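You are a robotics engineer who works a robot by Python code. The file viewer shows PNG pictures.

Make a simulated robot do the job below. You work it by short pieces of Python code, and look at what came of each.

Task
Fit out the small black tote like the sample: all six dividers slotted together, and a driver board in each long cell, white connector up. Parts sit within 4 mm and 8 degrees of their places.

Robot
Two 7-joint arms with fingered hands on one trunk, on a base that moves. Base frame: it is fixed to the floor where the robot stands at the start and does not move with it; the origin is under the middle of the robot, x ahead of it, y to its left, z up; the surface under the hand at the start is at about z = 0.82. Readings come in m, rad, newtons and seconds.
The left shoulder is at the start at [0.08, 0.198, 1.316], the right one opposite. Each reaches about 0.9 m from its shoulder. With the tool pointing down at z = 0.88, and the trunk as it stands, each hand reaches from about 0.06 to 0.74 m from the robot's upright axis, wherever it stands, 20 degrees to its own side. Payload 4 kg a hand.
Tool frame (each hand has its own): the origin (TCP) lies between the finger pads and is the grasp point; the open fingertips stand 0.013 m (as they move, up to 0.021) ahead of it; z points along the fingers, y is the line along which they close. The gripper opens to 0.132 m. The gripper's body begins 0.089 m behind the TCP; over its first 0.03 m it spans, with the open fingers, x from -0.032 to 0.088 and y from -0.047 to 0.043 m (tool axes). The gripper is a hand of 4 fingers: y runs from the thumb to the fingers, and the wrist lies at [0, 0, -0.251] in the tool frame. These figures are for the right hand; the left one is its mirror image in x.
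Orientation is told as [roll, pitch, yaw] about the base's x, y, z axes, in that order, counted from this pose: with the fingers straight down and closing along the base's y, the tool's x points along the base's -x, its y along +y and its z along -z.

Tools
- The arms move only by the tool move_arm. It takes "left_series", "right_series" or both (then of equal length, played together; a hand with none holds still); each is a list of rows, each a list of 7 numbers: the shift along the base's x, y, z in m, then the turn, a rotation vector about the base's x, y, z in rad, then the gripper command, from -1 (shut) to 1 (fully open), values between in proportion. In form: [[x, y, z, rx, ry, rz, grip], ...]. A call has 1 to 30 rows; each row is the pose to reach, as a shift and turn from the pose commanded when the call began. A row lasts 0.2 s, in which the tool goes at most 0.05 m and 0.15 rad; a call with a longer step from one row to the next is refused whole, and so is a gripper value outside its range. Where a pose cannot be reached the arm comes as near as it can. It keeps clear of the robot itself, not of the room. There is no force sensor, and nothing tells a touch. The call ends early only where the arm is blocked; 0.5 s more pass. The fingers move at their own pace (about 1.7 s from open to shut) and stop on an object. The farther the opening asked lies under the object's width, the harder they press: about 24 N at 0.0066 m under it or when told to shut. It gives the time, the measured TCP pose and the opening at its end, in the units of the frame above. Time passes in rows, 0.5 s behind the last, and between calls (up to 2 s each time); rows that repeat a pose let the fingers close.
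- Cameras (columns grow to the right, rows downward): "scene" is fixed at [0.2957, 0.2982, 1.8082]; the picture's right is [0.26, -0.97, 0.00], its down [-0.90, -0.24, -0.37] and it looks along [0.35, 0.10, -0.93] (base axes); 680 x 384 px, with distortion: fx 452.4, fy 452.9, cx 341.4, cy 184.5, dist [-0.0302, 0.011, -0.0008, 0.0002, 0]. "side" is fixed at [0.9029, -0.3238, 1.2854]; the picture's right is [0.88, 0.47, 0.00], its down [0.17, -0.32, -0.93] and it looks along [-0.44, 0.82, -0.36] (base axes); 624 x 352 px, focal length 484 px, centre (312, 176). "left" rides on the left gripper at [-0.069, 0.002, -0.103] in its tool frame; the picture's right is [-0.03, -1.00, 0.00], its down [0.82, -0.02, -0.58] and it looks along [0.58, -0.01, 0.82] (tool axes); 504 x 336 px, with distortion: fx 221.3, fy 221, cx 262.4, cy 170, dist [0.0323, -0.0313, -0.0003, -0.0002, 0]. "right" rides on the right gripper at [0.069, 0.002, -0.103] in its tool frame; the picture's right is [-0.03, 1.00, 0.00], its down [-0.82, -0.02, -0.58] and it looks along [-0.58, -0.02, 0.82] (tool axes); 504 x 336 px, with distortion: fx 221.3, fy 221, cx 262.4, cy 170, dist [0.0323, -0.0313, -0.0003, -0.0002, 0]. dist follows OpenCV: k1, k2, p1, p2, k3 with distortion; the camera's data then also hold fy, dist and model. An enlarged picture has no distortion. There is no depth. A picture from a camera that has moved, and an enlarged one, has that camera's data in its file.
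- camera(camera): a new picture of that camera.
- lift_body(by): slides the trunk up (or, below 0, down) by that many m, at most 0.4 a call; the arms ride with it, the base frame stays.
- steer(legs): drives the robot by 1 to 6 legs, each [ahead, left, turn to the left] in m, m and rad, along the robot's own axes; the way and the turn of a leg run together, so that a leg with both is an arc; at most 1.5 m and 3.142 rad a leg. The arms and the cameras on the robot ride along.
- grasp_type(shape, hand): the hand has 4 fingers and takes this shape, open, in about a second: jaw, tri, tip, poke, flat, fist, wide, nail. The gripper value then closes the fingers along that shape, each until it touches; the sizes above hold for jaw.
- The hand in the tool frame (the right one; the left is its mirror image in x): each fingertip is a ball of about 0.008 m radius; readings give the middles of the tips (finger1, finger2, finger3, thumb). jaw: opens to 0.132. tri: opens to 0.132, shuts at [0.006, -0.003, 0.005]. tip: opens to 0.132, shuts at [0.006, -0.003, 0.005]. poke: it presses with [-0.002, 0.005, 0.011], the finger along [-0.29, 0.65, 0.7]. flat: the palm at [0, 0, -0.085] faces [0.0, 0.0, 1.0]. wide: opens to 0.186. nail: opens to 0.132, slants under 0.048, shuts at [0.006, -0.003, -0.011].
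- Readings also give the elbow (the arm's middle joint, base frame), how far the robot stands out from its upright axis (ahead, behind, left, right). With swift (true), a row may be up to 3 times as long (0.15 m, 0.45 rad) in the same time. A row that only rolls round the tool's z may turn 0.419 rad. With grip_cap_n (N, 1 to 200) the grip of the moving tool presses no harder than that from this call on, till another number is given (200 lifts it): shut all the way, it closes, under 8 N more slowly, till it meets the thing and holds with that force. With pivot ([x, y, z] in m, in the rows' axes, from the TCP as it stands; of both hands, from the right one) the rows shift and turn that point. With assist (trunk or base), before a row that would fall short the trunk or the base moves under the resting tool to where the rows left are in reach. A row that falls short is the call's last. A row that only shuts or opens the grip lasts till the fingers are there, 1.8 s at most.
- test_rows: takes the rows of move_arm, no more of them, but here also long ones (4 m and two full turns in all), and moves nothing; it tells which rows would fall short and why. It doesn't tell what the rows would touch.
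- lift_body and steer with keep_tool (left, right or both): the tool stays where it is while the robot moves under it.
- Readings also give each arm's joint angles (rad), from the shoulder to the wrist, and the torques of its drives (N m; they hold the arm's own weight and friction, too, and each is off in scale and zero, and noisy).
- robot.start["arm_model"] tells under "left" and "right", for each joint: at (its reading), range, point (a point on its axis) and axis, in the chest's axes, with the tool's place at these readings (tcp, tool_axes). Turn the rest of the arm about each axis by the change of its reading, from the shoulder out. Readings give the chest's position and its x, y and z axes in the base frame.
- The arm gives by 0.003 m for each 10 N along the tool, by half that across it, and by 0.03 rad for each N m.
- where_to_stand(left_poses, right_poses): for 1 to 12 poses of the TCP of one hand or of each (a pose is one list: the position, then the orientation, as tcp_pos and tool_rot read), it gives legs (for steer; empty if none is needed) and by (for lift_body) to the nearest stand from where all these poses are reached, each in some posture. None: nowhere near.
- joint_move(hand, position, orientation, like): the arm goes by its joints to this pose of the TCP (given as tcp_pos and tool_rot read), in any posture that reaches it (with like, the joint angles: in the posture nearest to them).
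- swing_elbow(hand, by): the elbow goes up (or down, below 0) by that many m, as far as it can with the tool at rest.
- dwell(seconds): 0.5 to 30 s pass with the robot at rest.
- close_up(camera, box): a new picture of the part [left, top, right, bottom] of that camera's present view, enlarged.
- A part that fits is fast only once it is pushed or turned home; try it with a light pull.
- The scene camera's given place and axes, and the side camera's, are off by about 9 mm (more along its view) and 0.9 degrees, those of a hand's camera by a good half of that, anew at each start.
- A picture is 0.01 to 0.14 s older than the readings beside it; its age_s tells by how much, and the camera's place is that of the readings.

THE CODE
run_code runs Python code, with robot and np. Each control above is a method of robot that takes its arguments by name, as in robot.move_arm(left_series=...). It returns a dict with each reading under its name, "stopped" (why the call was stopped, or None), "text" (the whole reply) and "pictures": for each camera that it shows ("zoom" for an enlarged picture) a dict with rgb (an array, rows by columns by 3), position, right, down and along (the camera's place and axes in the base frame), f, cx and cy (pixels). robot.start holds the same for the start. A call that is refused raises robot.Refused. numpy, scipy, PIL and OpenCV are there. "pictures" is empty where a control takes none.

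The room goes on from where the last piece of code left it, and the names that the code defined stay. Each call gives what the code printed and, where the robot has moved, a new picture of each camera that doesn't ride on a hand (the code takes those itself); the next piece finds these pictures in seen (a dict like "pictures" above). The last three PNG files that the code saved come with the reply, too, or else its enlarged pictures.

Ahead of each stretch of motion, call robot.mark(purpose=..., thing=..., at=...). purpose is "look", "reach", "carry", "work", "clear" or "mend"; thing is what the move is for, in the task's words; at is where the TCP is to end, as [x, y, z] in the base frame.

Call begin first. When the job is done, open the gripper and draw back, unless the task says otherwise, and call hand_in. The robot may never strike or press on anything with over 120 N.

Request:
begin()

```text
The code runs in /workdir/runs/start0.
t: 0.0
left_tcp_pos: [0.206, 0.5747, 0.9848]
left_tool_rot: [-0.001, 0.001, 0.0]
left_opening: 0.1319
left_shape: jaw
left_fingertips: [[-0.0179, 0.0743, 0.0052], [0.018, 0.0737, 0.0055], [0.0182, -0.0739, 0.0049], [-0.0183, -0.0742, 0.0047]]
left_joint angles: [1.251, -0.361, 1.531, 0.892, 1.847, 2.861, 2.166]
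left_joint torques: [-0.32, 8.92, 12.26, 5.26, 0.01, -0.05, 0.0]
left_elbow: [0.1145, 0.3006, 1.1289]
right_tcp_pos: [0.5773, 0.0505, 1.0297]
right_tool_rot: [0.0, 0.003, 0.001]
right_opening: 0.1319
right_shape: jaw
right_fingertips: [[0.0189, 0.0733, 0.0052], [-0.0189, 0.0741, 0.0056], [-0.0179, -0.0737, 0.0046], [0.0182, -0.0737, 0.0053]]
right_joint angles: [-0.461, 0.593, 0.731, 0.738, 1.843, 2.864, 0.733]
right_joint torques: [1.03, 14.98, 12.55, 6.17, 0.32, 0.58, -0.14]
right_elbow: [0.318, -0.0825, 1.171]
trunk travel left (down, up): [-0.725, 0.115]
robot x, y, heading: [-0.0012, 0.0031, 0.002]
stands out: [0.638, 0.275, 0.658, 0.286]
chest position: [0.0015, 0.0024, 1.3152]
chest axes: [[1.0, 0.0, -0.002], [0.0, 1.0, -0.0016], [0.002, 0.0016, 1.0]]
at 0 s; pictures: scene, side
```

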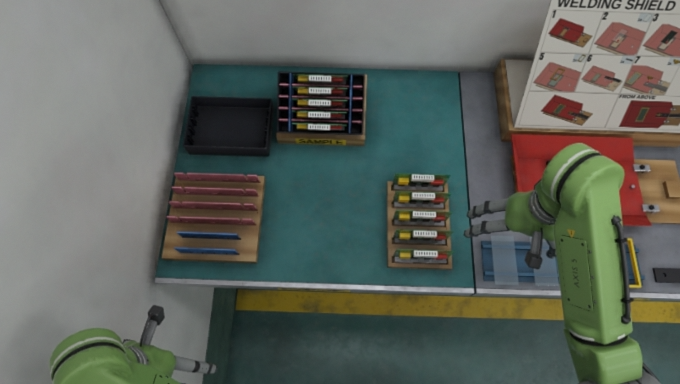

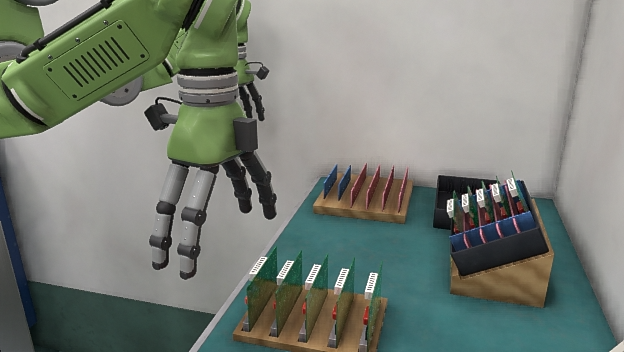

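```python
import json
print(robot.start.keys())
for k,v in robot.start['pictures'].items():
    print(k,{a:(b if a!='rgb' else b.shape) for a,b in v.items()})
print(robot.start['arm_model'])
from PIL import Image
def zoom(cam,box,name):
    r=robot.close_up(camera=cam,box=box)
    p=r['pictures']['zoom']
    Image.fromarray(p['rgb']).save(name+'.png')
    print(name,{a:(b if a!='rgb' else b.shape) for a,b in p.items()})
    return p
zs=zoom('scene',[265,60,385,155],'sample')
zt=zoom('scene',[170,85,290,165],'tote')
zd=zoom('scene',[150,165,280,270],'div')
```

```text
dict_keys(['stopped', 'text', 't', 'left_tcp_pos', 'left_tool_rot', 'left_opening', 'left_shape', 'left_fingertips', 'left_joint angles', 'left_joint torques', 'left_elbow', 'right_tcp_pos', 'right_tool_rot', 'right_opening', 'right_shape', 'right_fingertips', 'right_joint angles', 'right_joint torques', 'right_elbow', 'trunk travel left (down, up)', 'robot x, y, heading', 'stands out', 'chest position', 'chest axes', 'pictures', 'arm_model'])
scene {'position': array([0.2957, 0.2982, 1.8082]), 'right': array([ 0.2592, -0.9658,  0.    ]), 'down': array([-0.8984, -0.2411, -0.3671]), 'along': array([ 0.3546,  0.0952, -0.9302]), 'f': 452.4, 'cx': 341.4, 'cy': 184.5, 'fy': 452.9, 'dist': array([-0.0302,  0.011 , -0.0008,  0.0002,  0.    ]), 'model': 'radial', 'age_s': 0.069, 'rgb': (384, 680, 3)}
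right {'position': array([0.5056, 0.0525, 1.1333]), 'right': array([ 2.400e-02,  9.997e-01, -4.000e-04]), 'down': array([ 0.8168, -0.0194,  0.5766]), 'along': array([ 0.5765, -0.0143, -0.817 ]), 'f': 221.3, 'cx': 262.4, 'cy': 170.0, 'fy': 221.0, 'dist': array([ 0.0323, -0.0313, -0.0003, -0.0002,  0.    ]), 'model': 'radial', 'age_s': 0.041, 'rgb': (336, 504, 3)}
left {'position': array([0.2771, 0.5765, 1.088 ]), 'right': array([ 2.360e-02, -9.997e-01,  5.000e-04]), 'down': array([-0.8157, -0.019 ,  0.5781]), 'along': array([-0.5779, -0.0141, -0.8159]), 'f': 221.3, 'cx': 262.4, 'cy': 170.0, 'fy': 221.0, 'dist': array([ 0.0323, -0.0313, -0.0003, -0.0002,  0.    ]), 'model': 'radial', 'age_s': 0.044, 'rgb': (336, 504, 3)}
side {'position': array([ 0.9029, -0.3238,  1.2854]), 'right': array([0.8804, 0.4743, 0.    ]), 'down': array([ 0.1726, -0.3204, -0.9314]), 'along': array([-0.4418,  0.82  , -0.364 ]), 'f': 483.6, 'cx': 312.0, 'cy': 176.0, 'age_s': 0.068, 'rgb': (352, 624, 3)}
{'left': {'at': [1.25227, -0.36128, 1.53118, 0.89151, 1.84708, 2.86077, 2.16508], 'range': [[-1.8675, 1.8675], [-1.15192, 2.16421], [-0.45379, 1.65806], [0.03491, 2.56563], [-2.86234, 2.86234], [-2.86234, 2.86234], [-3.00197, 3.00197]], 'point': [[0.0772, 0.1952, 0.1007], [0.0774, 0.1954, 0.0006], [0.0591, 0.1392, -0.1566], [0.112, 0.2995, -0.1886], [0.1443, 0.3974, -0.1742], [0.2014, 0.571, -0.0761], [0.2016, 0.5712, -0.1461]], 'axis': [[-0.002, -0.0016, 1.0], [0.9497, -0.3132, 0.0014], [0.9497, -0.3132, 0.0014], [0.9497, -0.3132, 0.0014], [-0.2754, -0.8369, -0.473], [-0.4865, -0.7185, 0.4971], [-0.0029, -0.0023, 1.0]], 'slides': [False, False, False, False, False, False, False], 'tcp': [0.2022, 0.5716, -0.3274], 'tool_axes': [[-1.0, 0.0001, -0.0029], [0.0001, 1.0, 0.0023], [0.0029, 0.0023, -1.0]]},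 'right': {'at': [-0.46042, 0.59376, 0.73112, 0.7374, 1.84394, 2.86356, 0.73339], 'range': [[-1.8675, 1.8675], [-1.15192, 2.16421], [-0.45379, 1.65806], [0.03491, 2.56563], [-2.86234, 2.86234], [-2.86234, 2.86234], [-3.00197, 3.00197]], 'point': [[0.0772, -0.1999, 0.1], [0.0774, -0.1997, 0.0], [0.1619, -0.1577, -0.139], [0.3157, -0.0814, -0.1445], [0.408, -0.0357, -0.1299], [0.5717, 0.0454, -0.0315], [0.5719, 0.0456, -0.1015]], 'axis': [[0.002, 0.0016, -1.0], [0.4443, -0.8959, -0.0006], [0.4443, -0.8959, -0.0006], [0.4443, -0.8959, -0.0006], [0.7889, 0.3909, 0.4742], [0.6449, 0.5808, -0.4968], [0.0031, 0.0025, -1.0]], 'slides': [False, False, False, False, False, False, False], 'tcp': [0.5724, 0.046, -0.2829], 'tool_axes': [[-1.0, 0.0001, -0.003], [0.0001, 1.0, 0.0025], [0.0031, 0.0025, -1.0]]}}
sample {'position': array([0.2957, 0.2982, 1.8082]), 'right': array([ 0.2592, -0.9658,  0.    ]), 'down': array([-0.8984, -0.2411, -0.3671]), 'along': array([ 0.3546,  0.0952, -0.9302]), 'f': 1830.1, 'cx': 406.6, 'cy': 504.1, 'age_s': 0.069, 'rgb': (385, 680, 3)}
tote {'position': array([0.2957, 0.2982, 1.8082]), 'right': array([ 0.2592, -0.9658,  0.    ]), 'down': array([-0.8984, -0.2411, -0.3671]), 'along': array([ 0.3546,  0.0952, -0.9302]), 'f': 2165.8, 'cx': 875.4, 'cy': 477.9, 'age_s': 0.069, 'rgb': (385, 680, 3)}
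div {'position': array([0.2957, 0.2982, 1.8082]), 'right': array([ 0.2592, -0.9658,  0.    ]), 'down': array([-0.8984, -0.2411, -0.3671]), 'along': array([ 0.3546,  0.0952, -0.9302]), 'f': 1649.7, 'cx': 803.3, 'cy': 71.1, 'age_s': 0.069, 'rgb': (385, 680, 3)}
at 0 s; pictures: sample.png, tote.png, div.png
```

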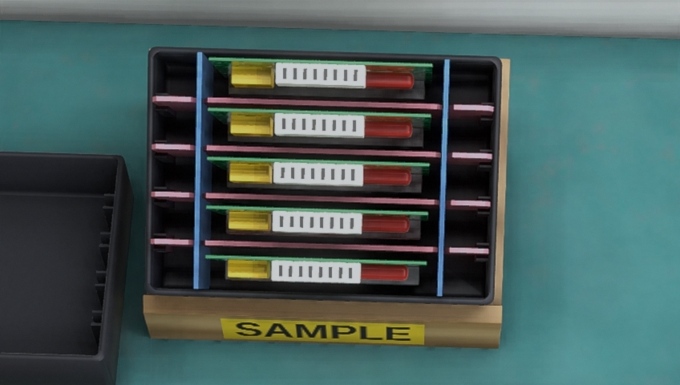

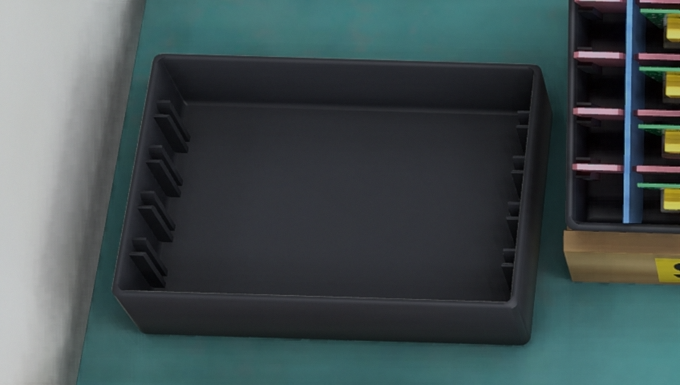

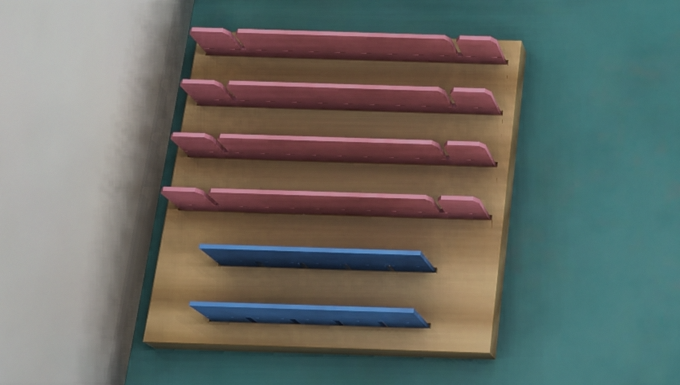

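```python
zb=zoom('scene',[370,165,470,275],'boards')
z2=zoom('side',[420,160,570,310],'s_sample')
z3=zoom('side',[300,150,430,235],'s_div')
```

```text
boards {'position': array([0.2957, 0.2982, 1.8082]), 'right': array([ 0.2592, -0.9658,  0.    ]), 'down': array([-0.8984, -0.2411, -0.3671]), 'along': array([ 0.3546,  0.0952, -0.9302]), 'f': 1578.4, 'cx': 64.9, 'cy': 68.0, 'age_s': 0.069, 'rgb': (385, 680, 3)}
s_sample {'position': array([ 0.9029, -0.3238,  1.2854]), 'right': array([0.8804, 0.4743, 0.    ]), 'down': array([ 0.1726, -0.3204, -0.9314]), 'along': array([-0.4418,  0.82  , -0.364 ]), 'f': 1134.7, 'cx': -108.2, 'cy': 37.5, 'age_s': 0.068, 'rgb': (352, 624, 3)}
s_div {'position': array([ 0.9029, -0.3238,  1.2854]), 'right': array([0.8804, 0.4743, 0.    ]), 'down': array([ 0.1726, -0.3204, -0.9314]), 'along': array([-0.4418,  0.82  , -0.364 ]), 'f': 2002.5, 'cx': 92.5, 'cy': 107.7, 'age_s': 0.068, 'rgb': (352, 624, 3)}
at 0 s; pictures: boards.png, s_sample.png, s_div.png
```

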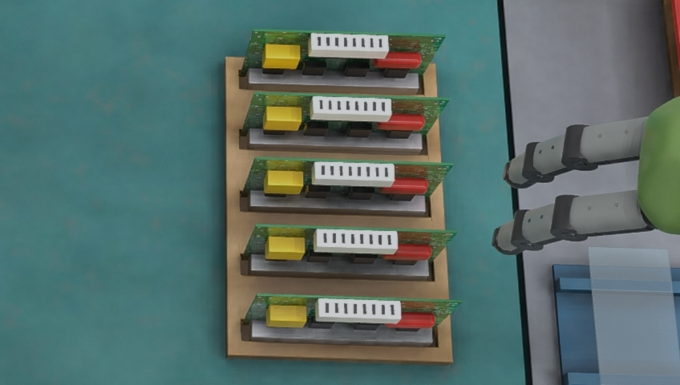

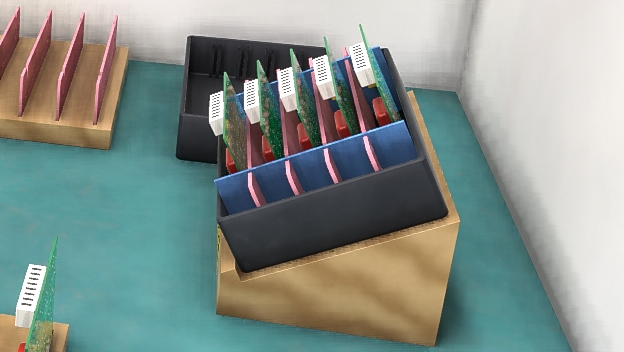

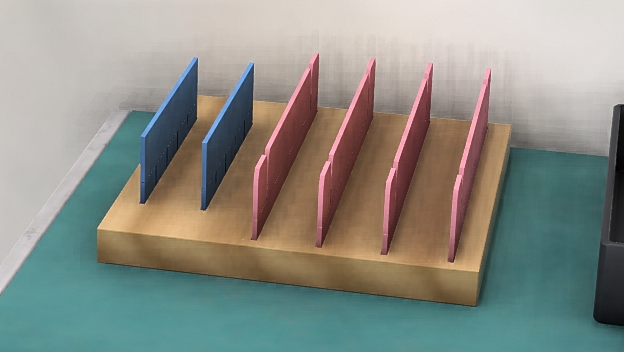

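```python
z4=zoom('side',[220,240,400,352],'s_boards')
def cam(c,name=None):
    r=robot.camera(camera=c); p=r['pictures'][c]
    Image.fromarray(p['rgb']).save((name or c)+'.png'); return p
pl=cam('left'); pr=cam('right')
```

```text
s_boards {'position': array([ 0.9029, -0.3238,  1.2854]), 'right': array([0.8804, 0.4743, 0.    ]), 'down': array([ 0.1726, -0.3204, -0.9314]), 'along': array([-0.4418,  0.82  , -0.364 ]), 'f': 1519.7, 'cx': 318.3, 'cy': -201.1, 'age_s': 0.068, 'rgb': (352, 624, 3)}
at 0 s; pictures: s_boards.png, left.png, right.png
```

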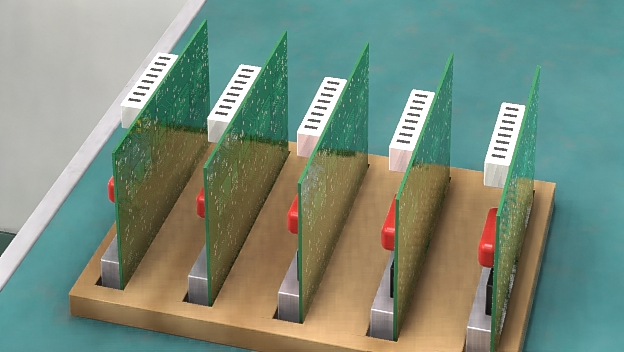

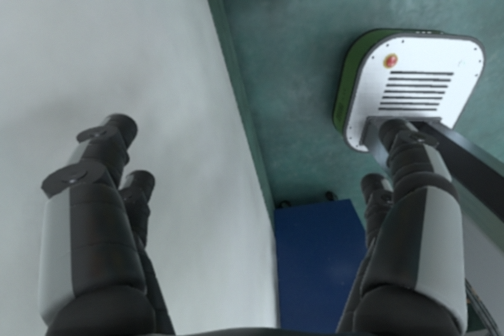

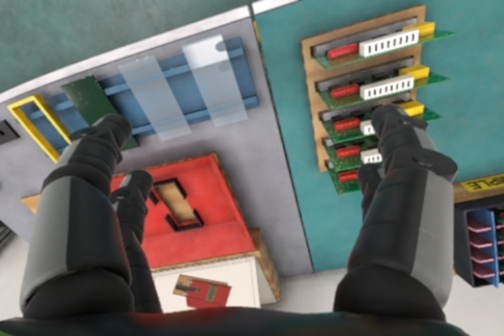

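```python
import cv2, pickle
def save_big(p,name,s=2,gamma=1.0):
    im=p['rgb'].astype(float)/255
    im=(im**gamma*255).astype(np.uint8)
    im=cv2.resize(im,None,fx=s,fy=s,interpolation=cv2.INTER_CUBIC)
    Image.fromarray(im).save(name+'.png')
def zoom(cam,box,name=None,s=2,gamma=1.0):
    r=robot.close_up(camera=cam,box=box)
    p=r['pictures']['zoom']
    if name: save_big(p,name,s,gamma)
    return p
Z={}
Z['sc_tote']=zoom('scene',[172,94,285,158],'a',2,0.55)
Z['sc_sampleL']=zoom('scene',[265,68,378,132],'b',2,0.7)
Z['sd_sample']=zoom('side',[445,165,565,290],'c',2,0.7)
for k,p in Z.items(): print(k,p['f'],p['cx'],p['cy'])
```

```text
sc_tote 2702.8 1017.1 542.8
sc_sampleL 2712.3 459.5 699.1
sd_sample 1361.7 -231.5 31.0
at 0 s; pictures: a.png, b.png, c.png
```

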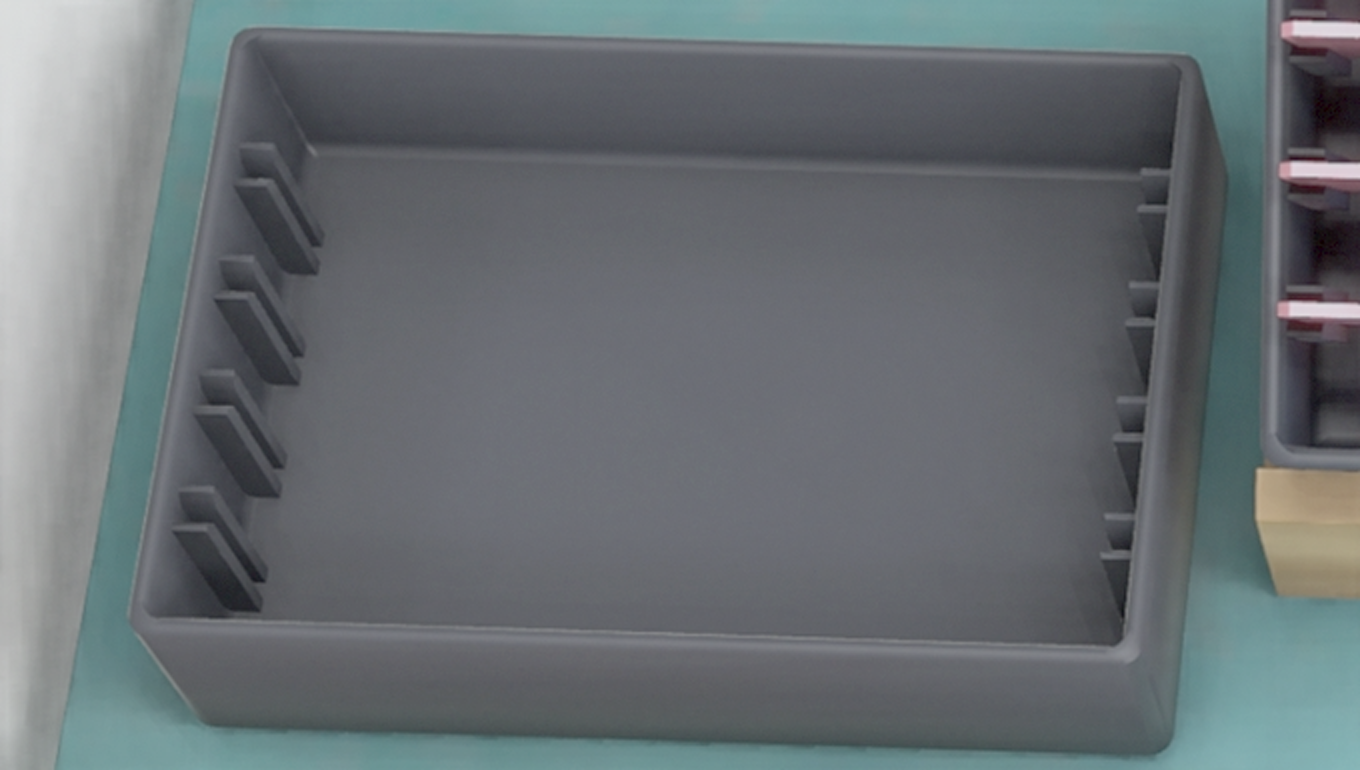

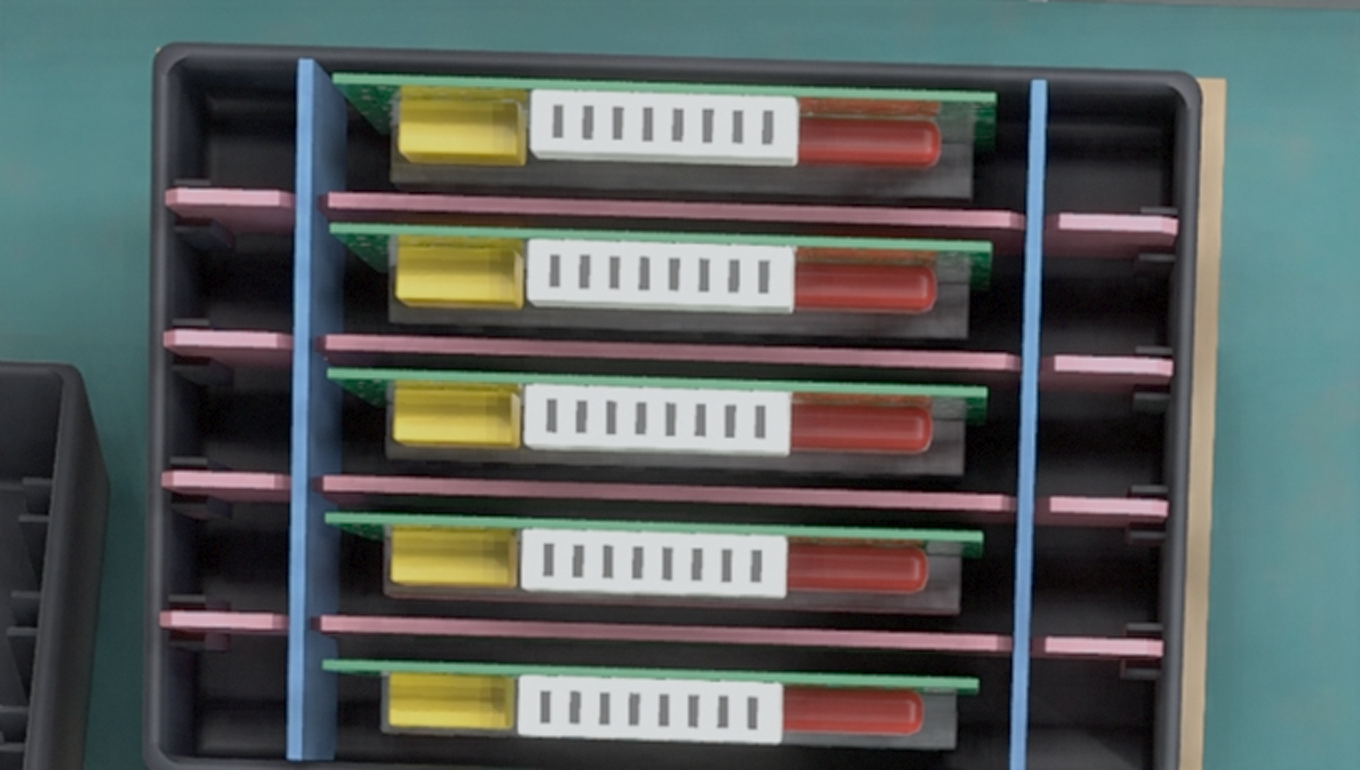

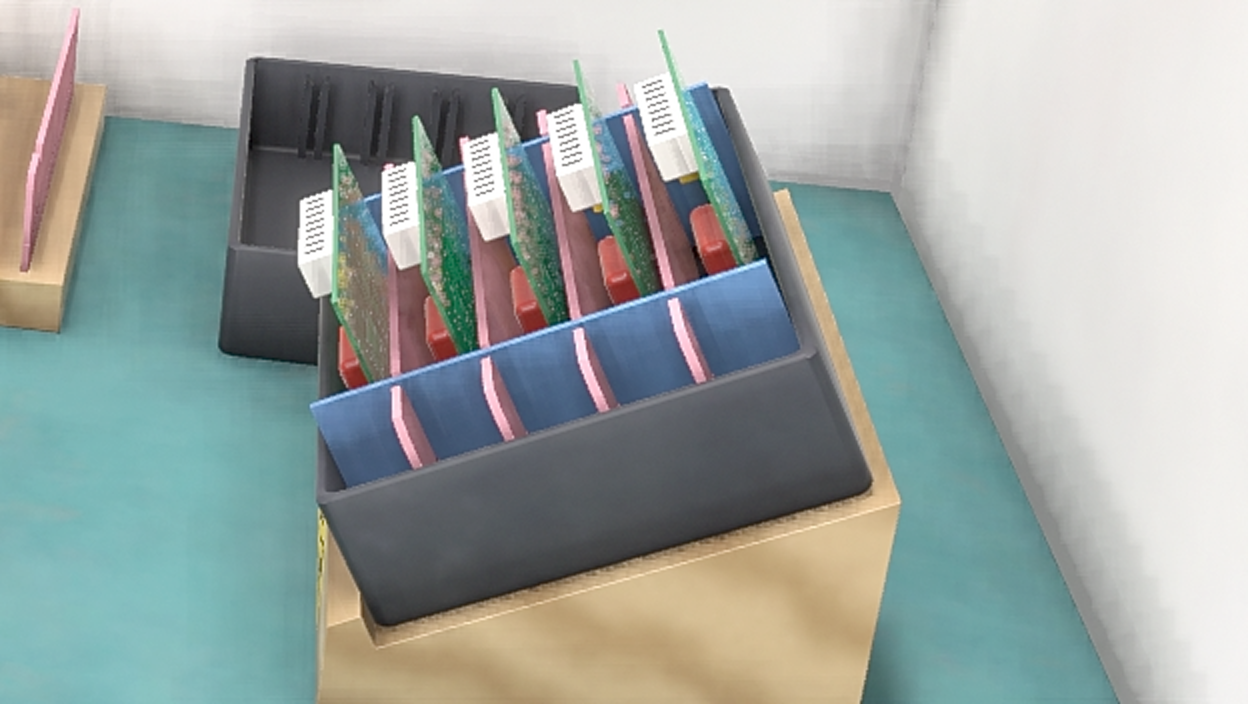

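```python
Z['sc_pink']=zoom('scene',[158,167,271,231],'a',2,0.8)
Z['sc_blue']=zoom('scene',[156,206,269,270],'b',2,0.8)
Z['sd_div']=zoom('side',[310,160,416,224],'c',2,0.8)
for k,p in Z.items(): print(k,p['f'],p['cx'],p['cy'])
```

```text
sc_tote 2702.8 1017.1 542.8
sc_sampleL 2712.3 459.5 699.1
sd_sample 1361.7 -231.5 31.0
sc_pink 2698.7 1100.0 105.1
sc_blue 2696.7 1111.9 -128.1
sd_div 2659.6 31.5 88.0
at 0 s; pictures: a.png, b.png, c.png
```

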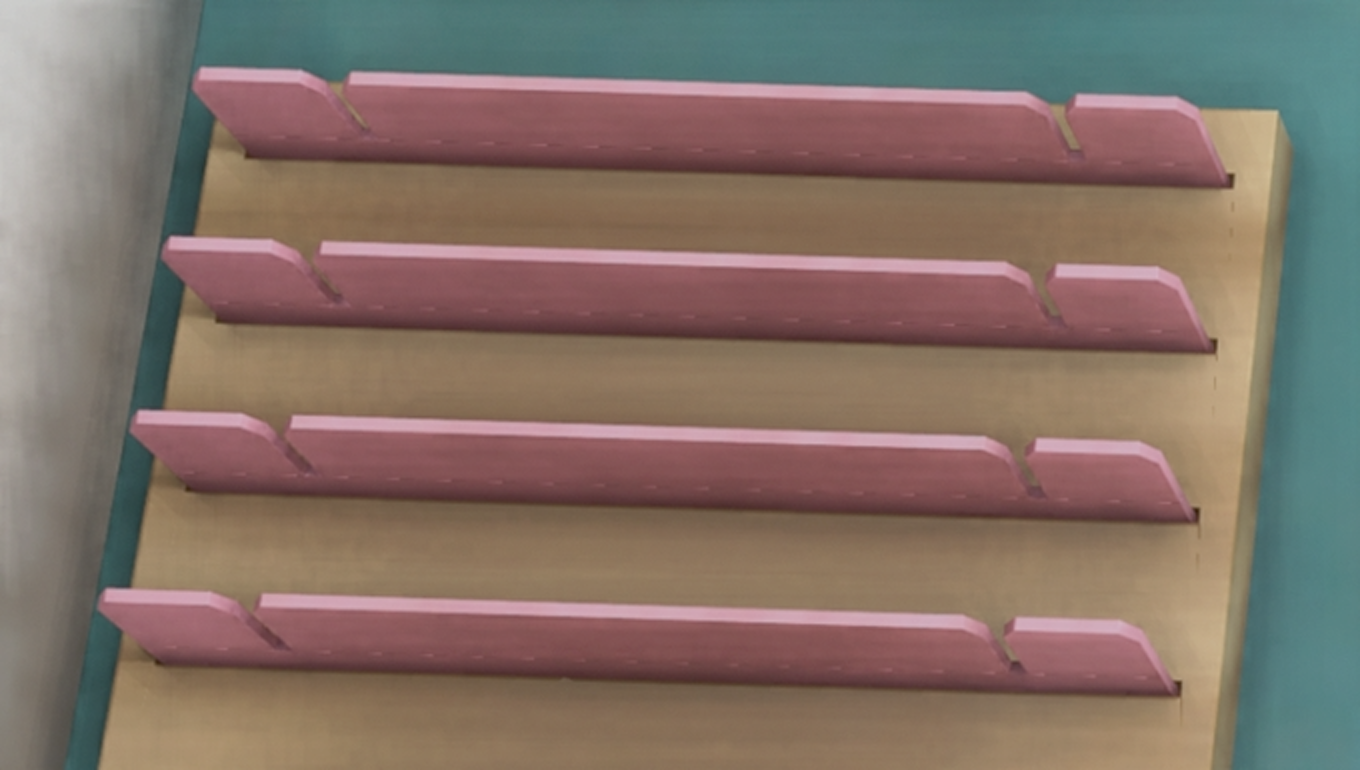

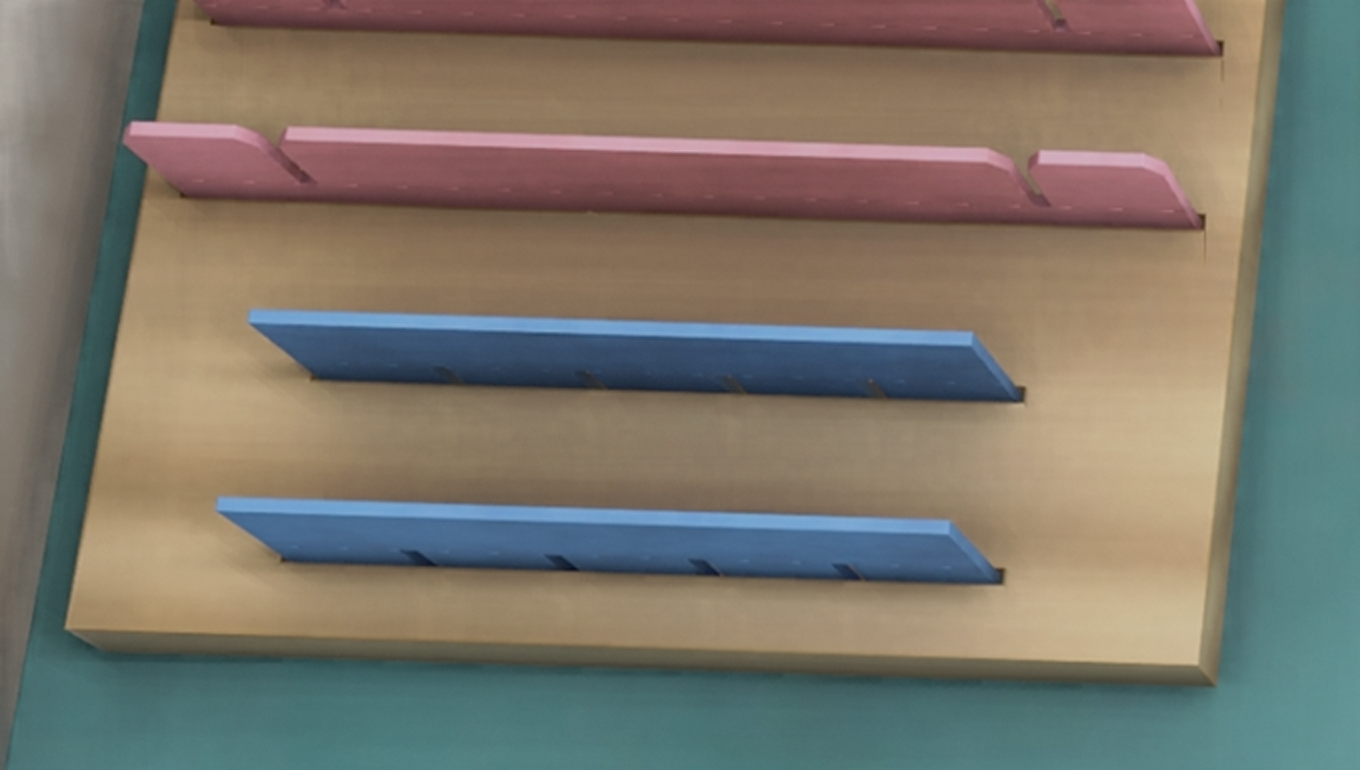

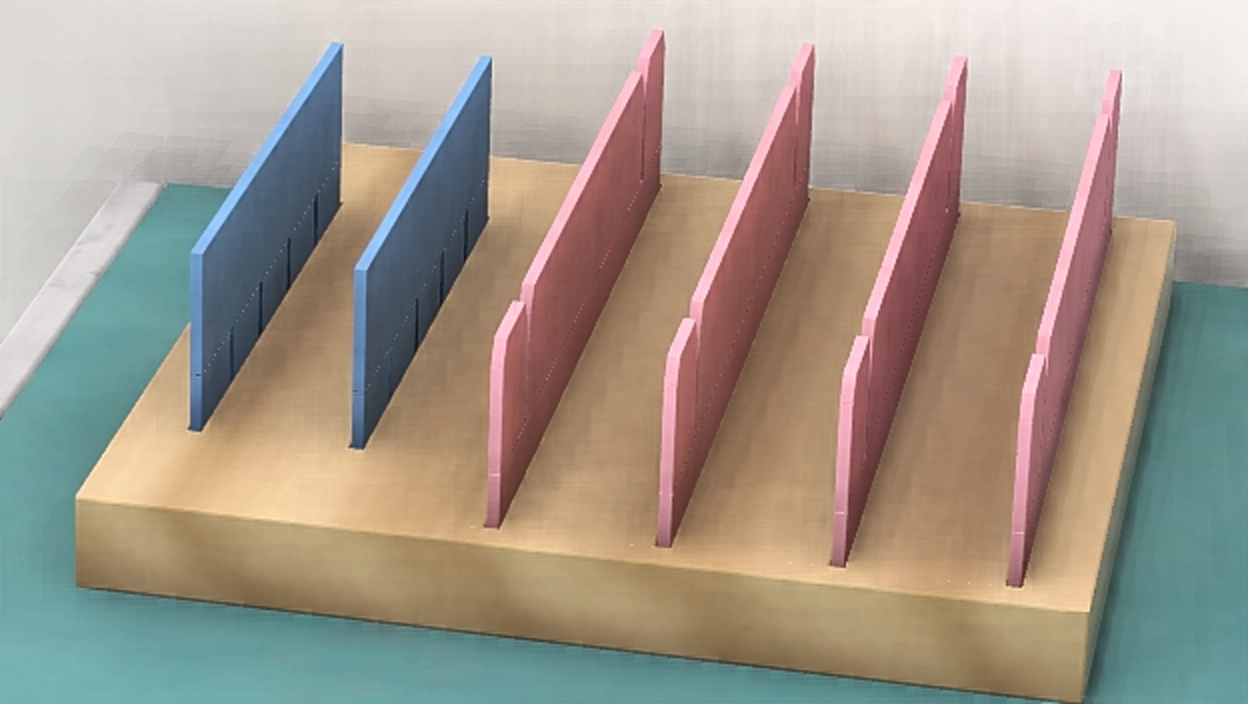

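```python
Z['sc_brd1']=zoom('scene',[363,168,476,232],'a',2,0.8)
Z['sc_brd2']=zoom('scene',[363,210,476,274],'b',2,0.8)
Z['sd_tote']=zoom('side',[415,170,521,234],'c',2,0.6)
for k,p in Z.items(): print(k,p['f'],p['cx'],p['cy'])
```

```text
sc_tote 2702.8 1017.1 542.8
sc_sampleL 2712.3 459.5 699.1
sd_sample 1361.7 -231.5 31.0
sc_pink 2698.7 1100.0 105.1
sc_blue 2696.7 1111.9 -128.1
sd_div 2659.6 31.5 88.0
sc_brd1 2712.9 -129.4 98.8
sc_brd2 2708.7 -129.2 -152.7
sd_tote 2659.6 -546.0 33.0
at 0 s; pictures: a.png, b.png, c.png
```

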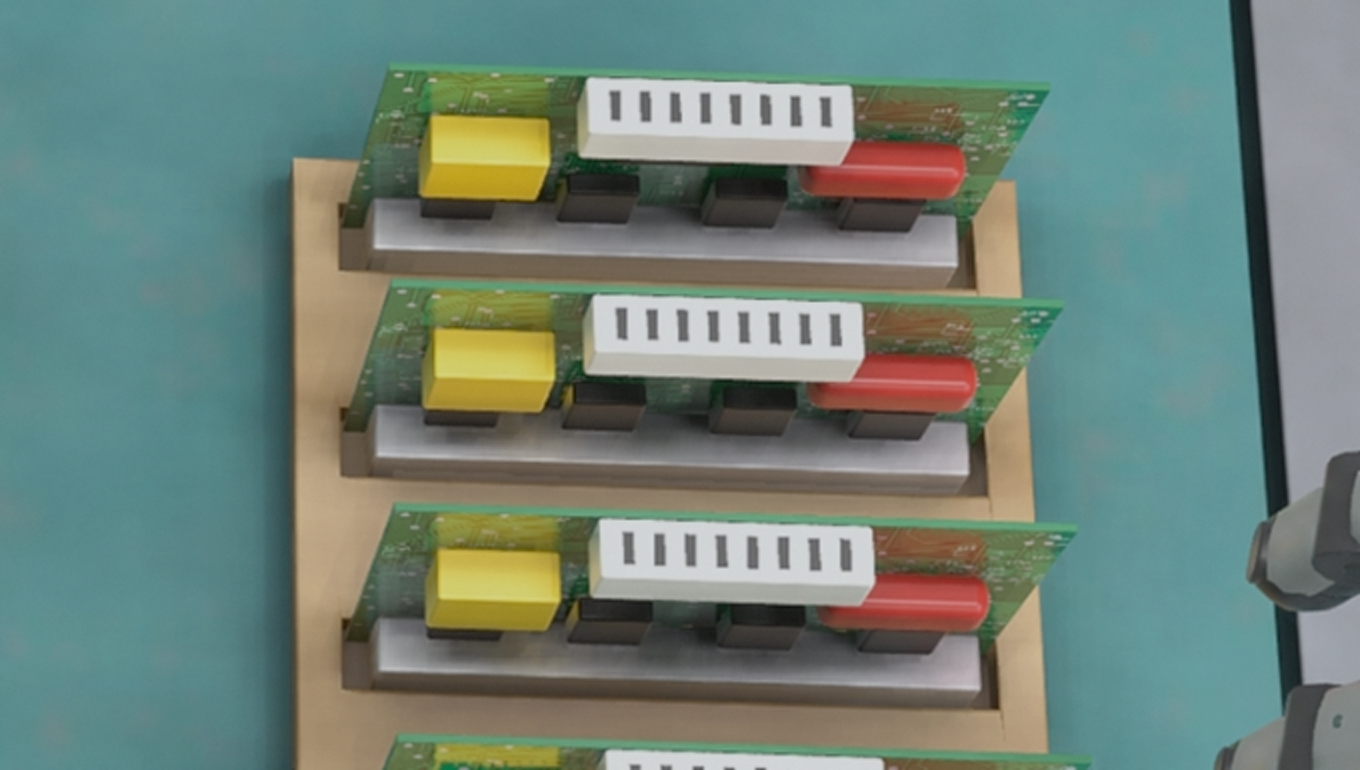

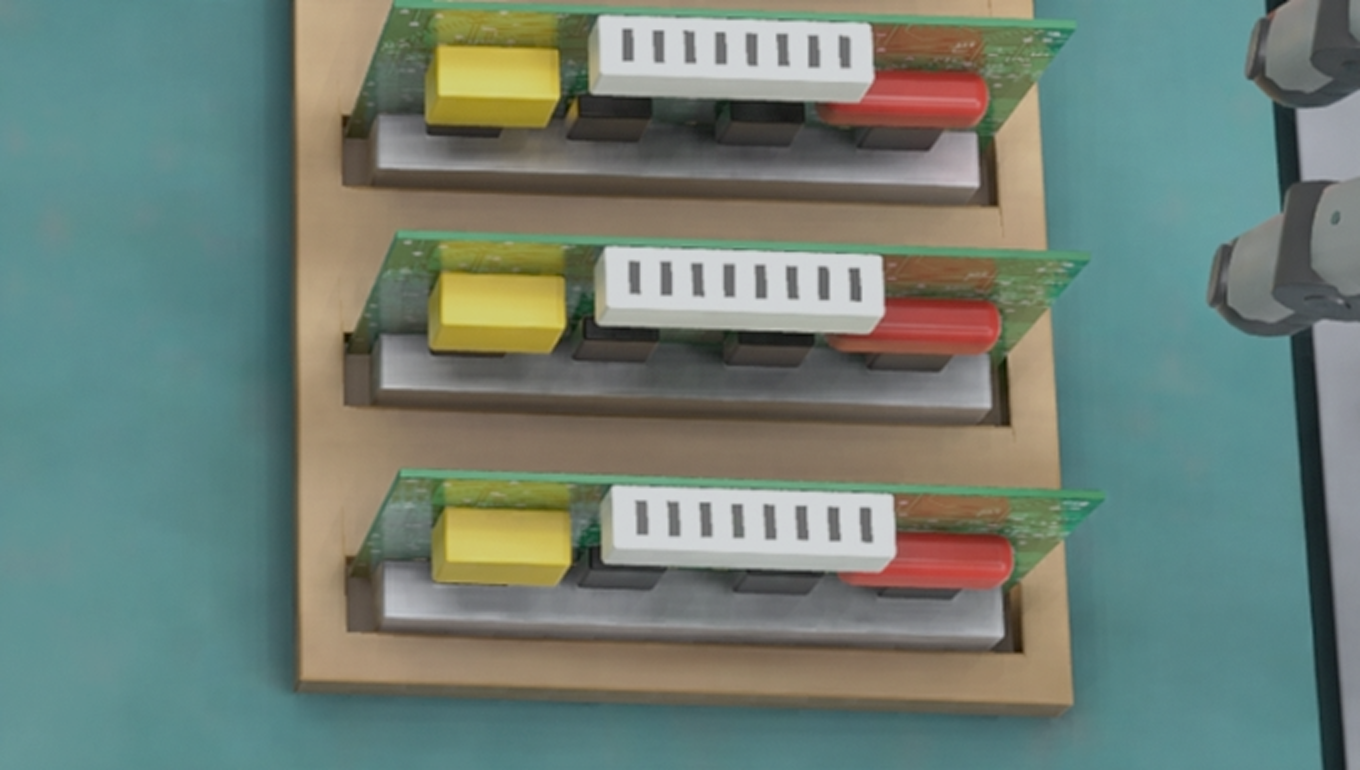

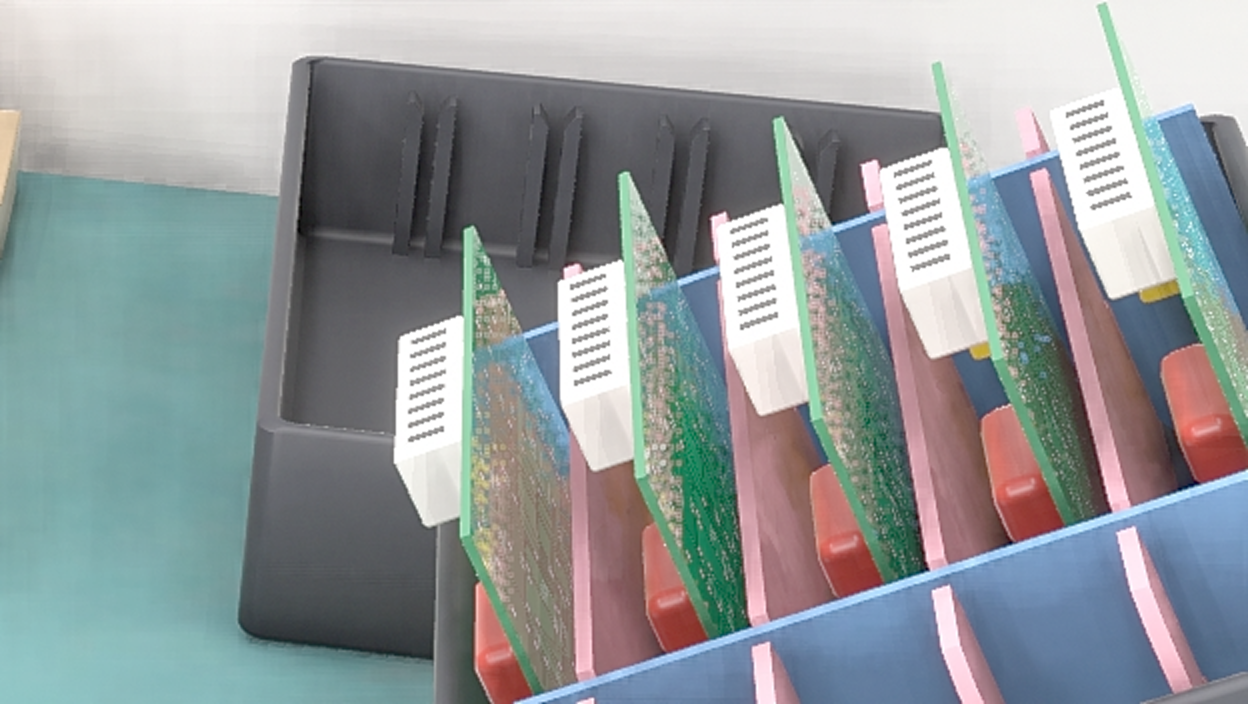

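```python
Z['sd_brd']=zoom('side',[228,245,400,352],'a',2,0.8)
Z['r_brd']=zoom('right',[290,0,470,200],'b',2,0.8)
Z['sd_fing']=zoom('side',[130,160,300,290],'c',2,0.8)
for k,p in Z.items(): print(k,p['f'],p['cx'],p['cy'],p['rgb'].shape)
```

```text
sc_tote 2702.8 1017.1 542.8 (385, 680, 3)
sc_sampleL 2712.3 459.5 699.1 (385, 680, 3)
sd_sample 1361.7 -231.5 31.0 (352, 624, 3)
sc_pink 2698.7 1100.0 105.1 (385, 680, 3)
sc_blue 2696.7 1111.9 -128.1 (385, 680, 3)
sd_div 2659.6 31.5 88.0 (352, 624, 3)
sc_brd1 2712.9 -129.4 98.8 (385, 680, 3)
sc_brd2 2708.7 -129.2 -152.7 (385, 680, 3)
sd_tote 2659.6 -546.0 33.0 (352, 624, 3)
sd_brd 1590.8 305.4 -227.0 (352, 624, 3)
r_brd 359.1 56.9 282.9 (332, 504, 3)
sd_fing 1309.3 574.6 43.3 (352, 624, 3)
at 0 s; pictures: a.png, b.png, c.png
```

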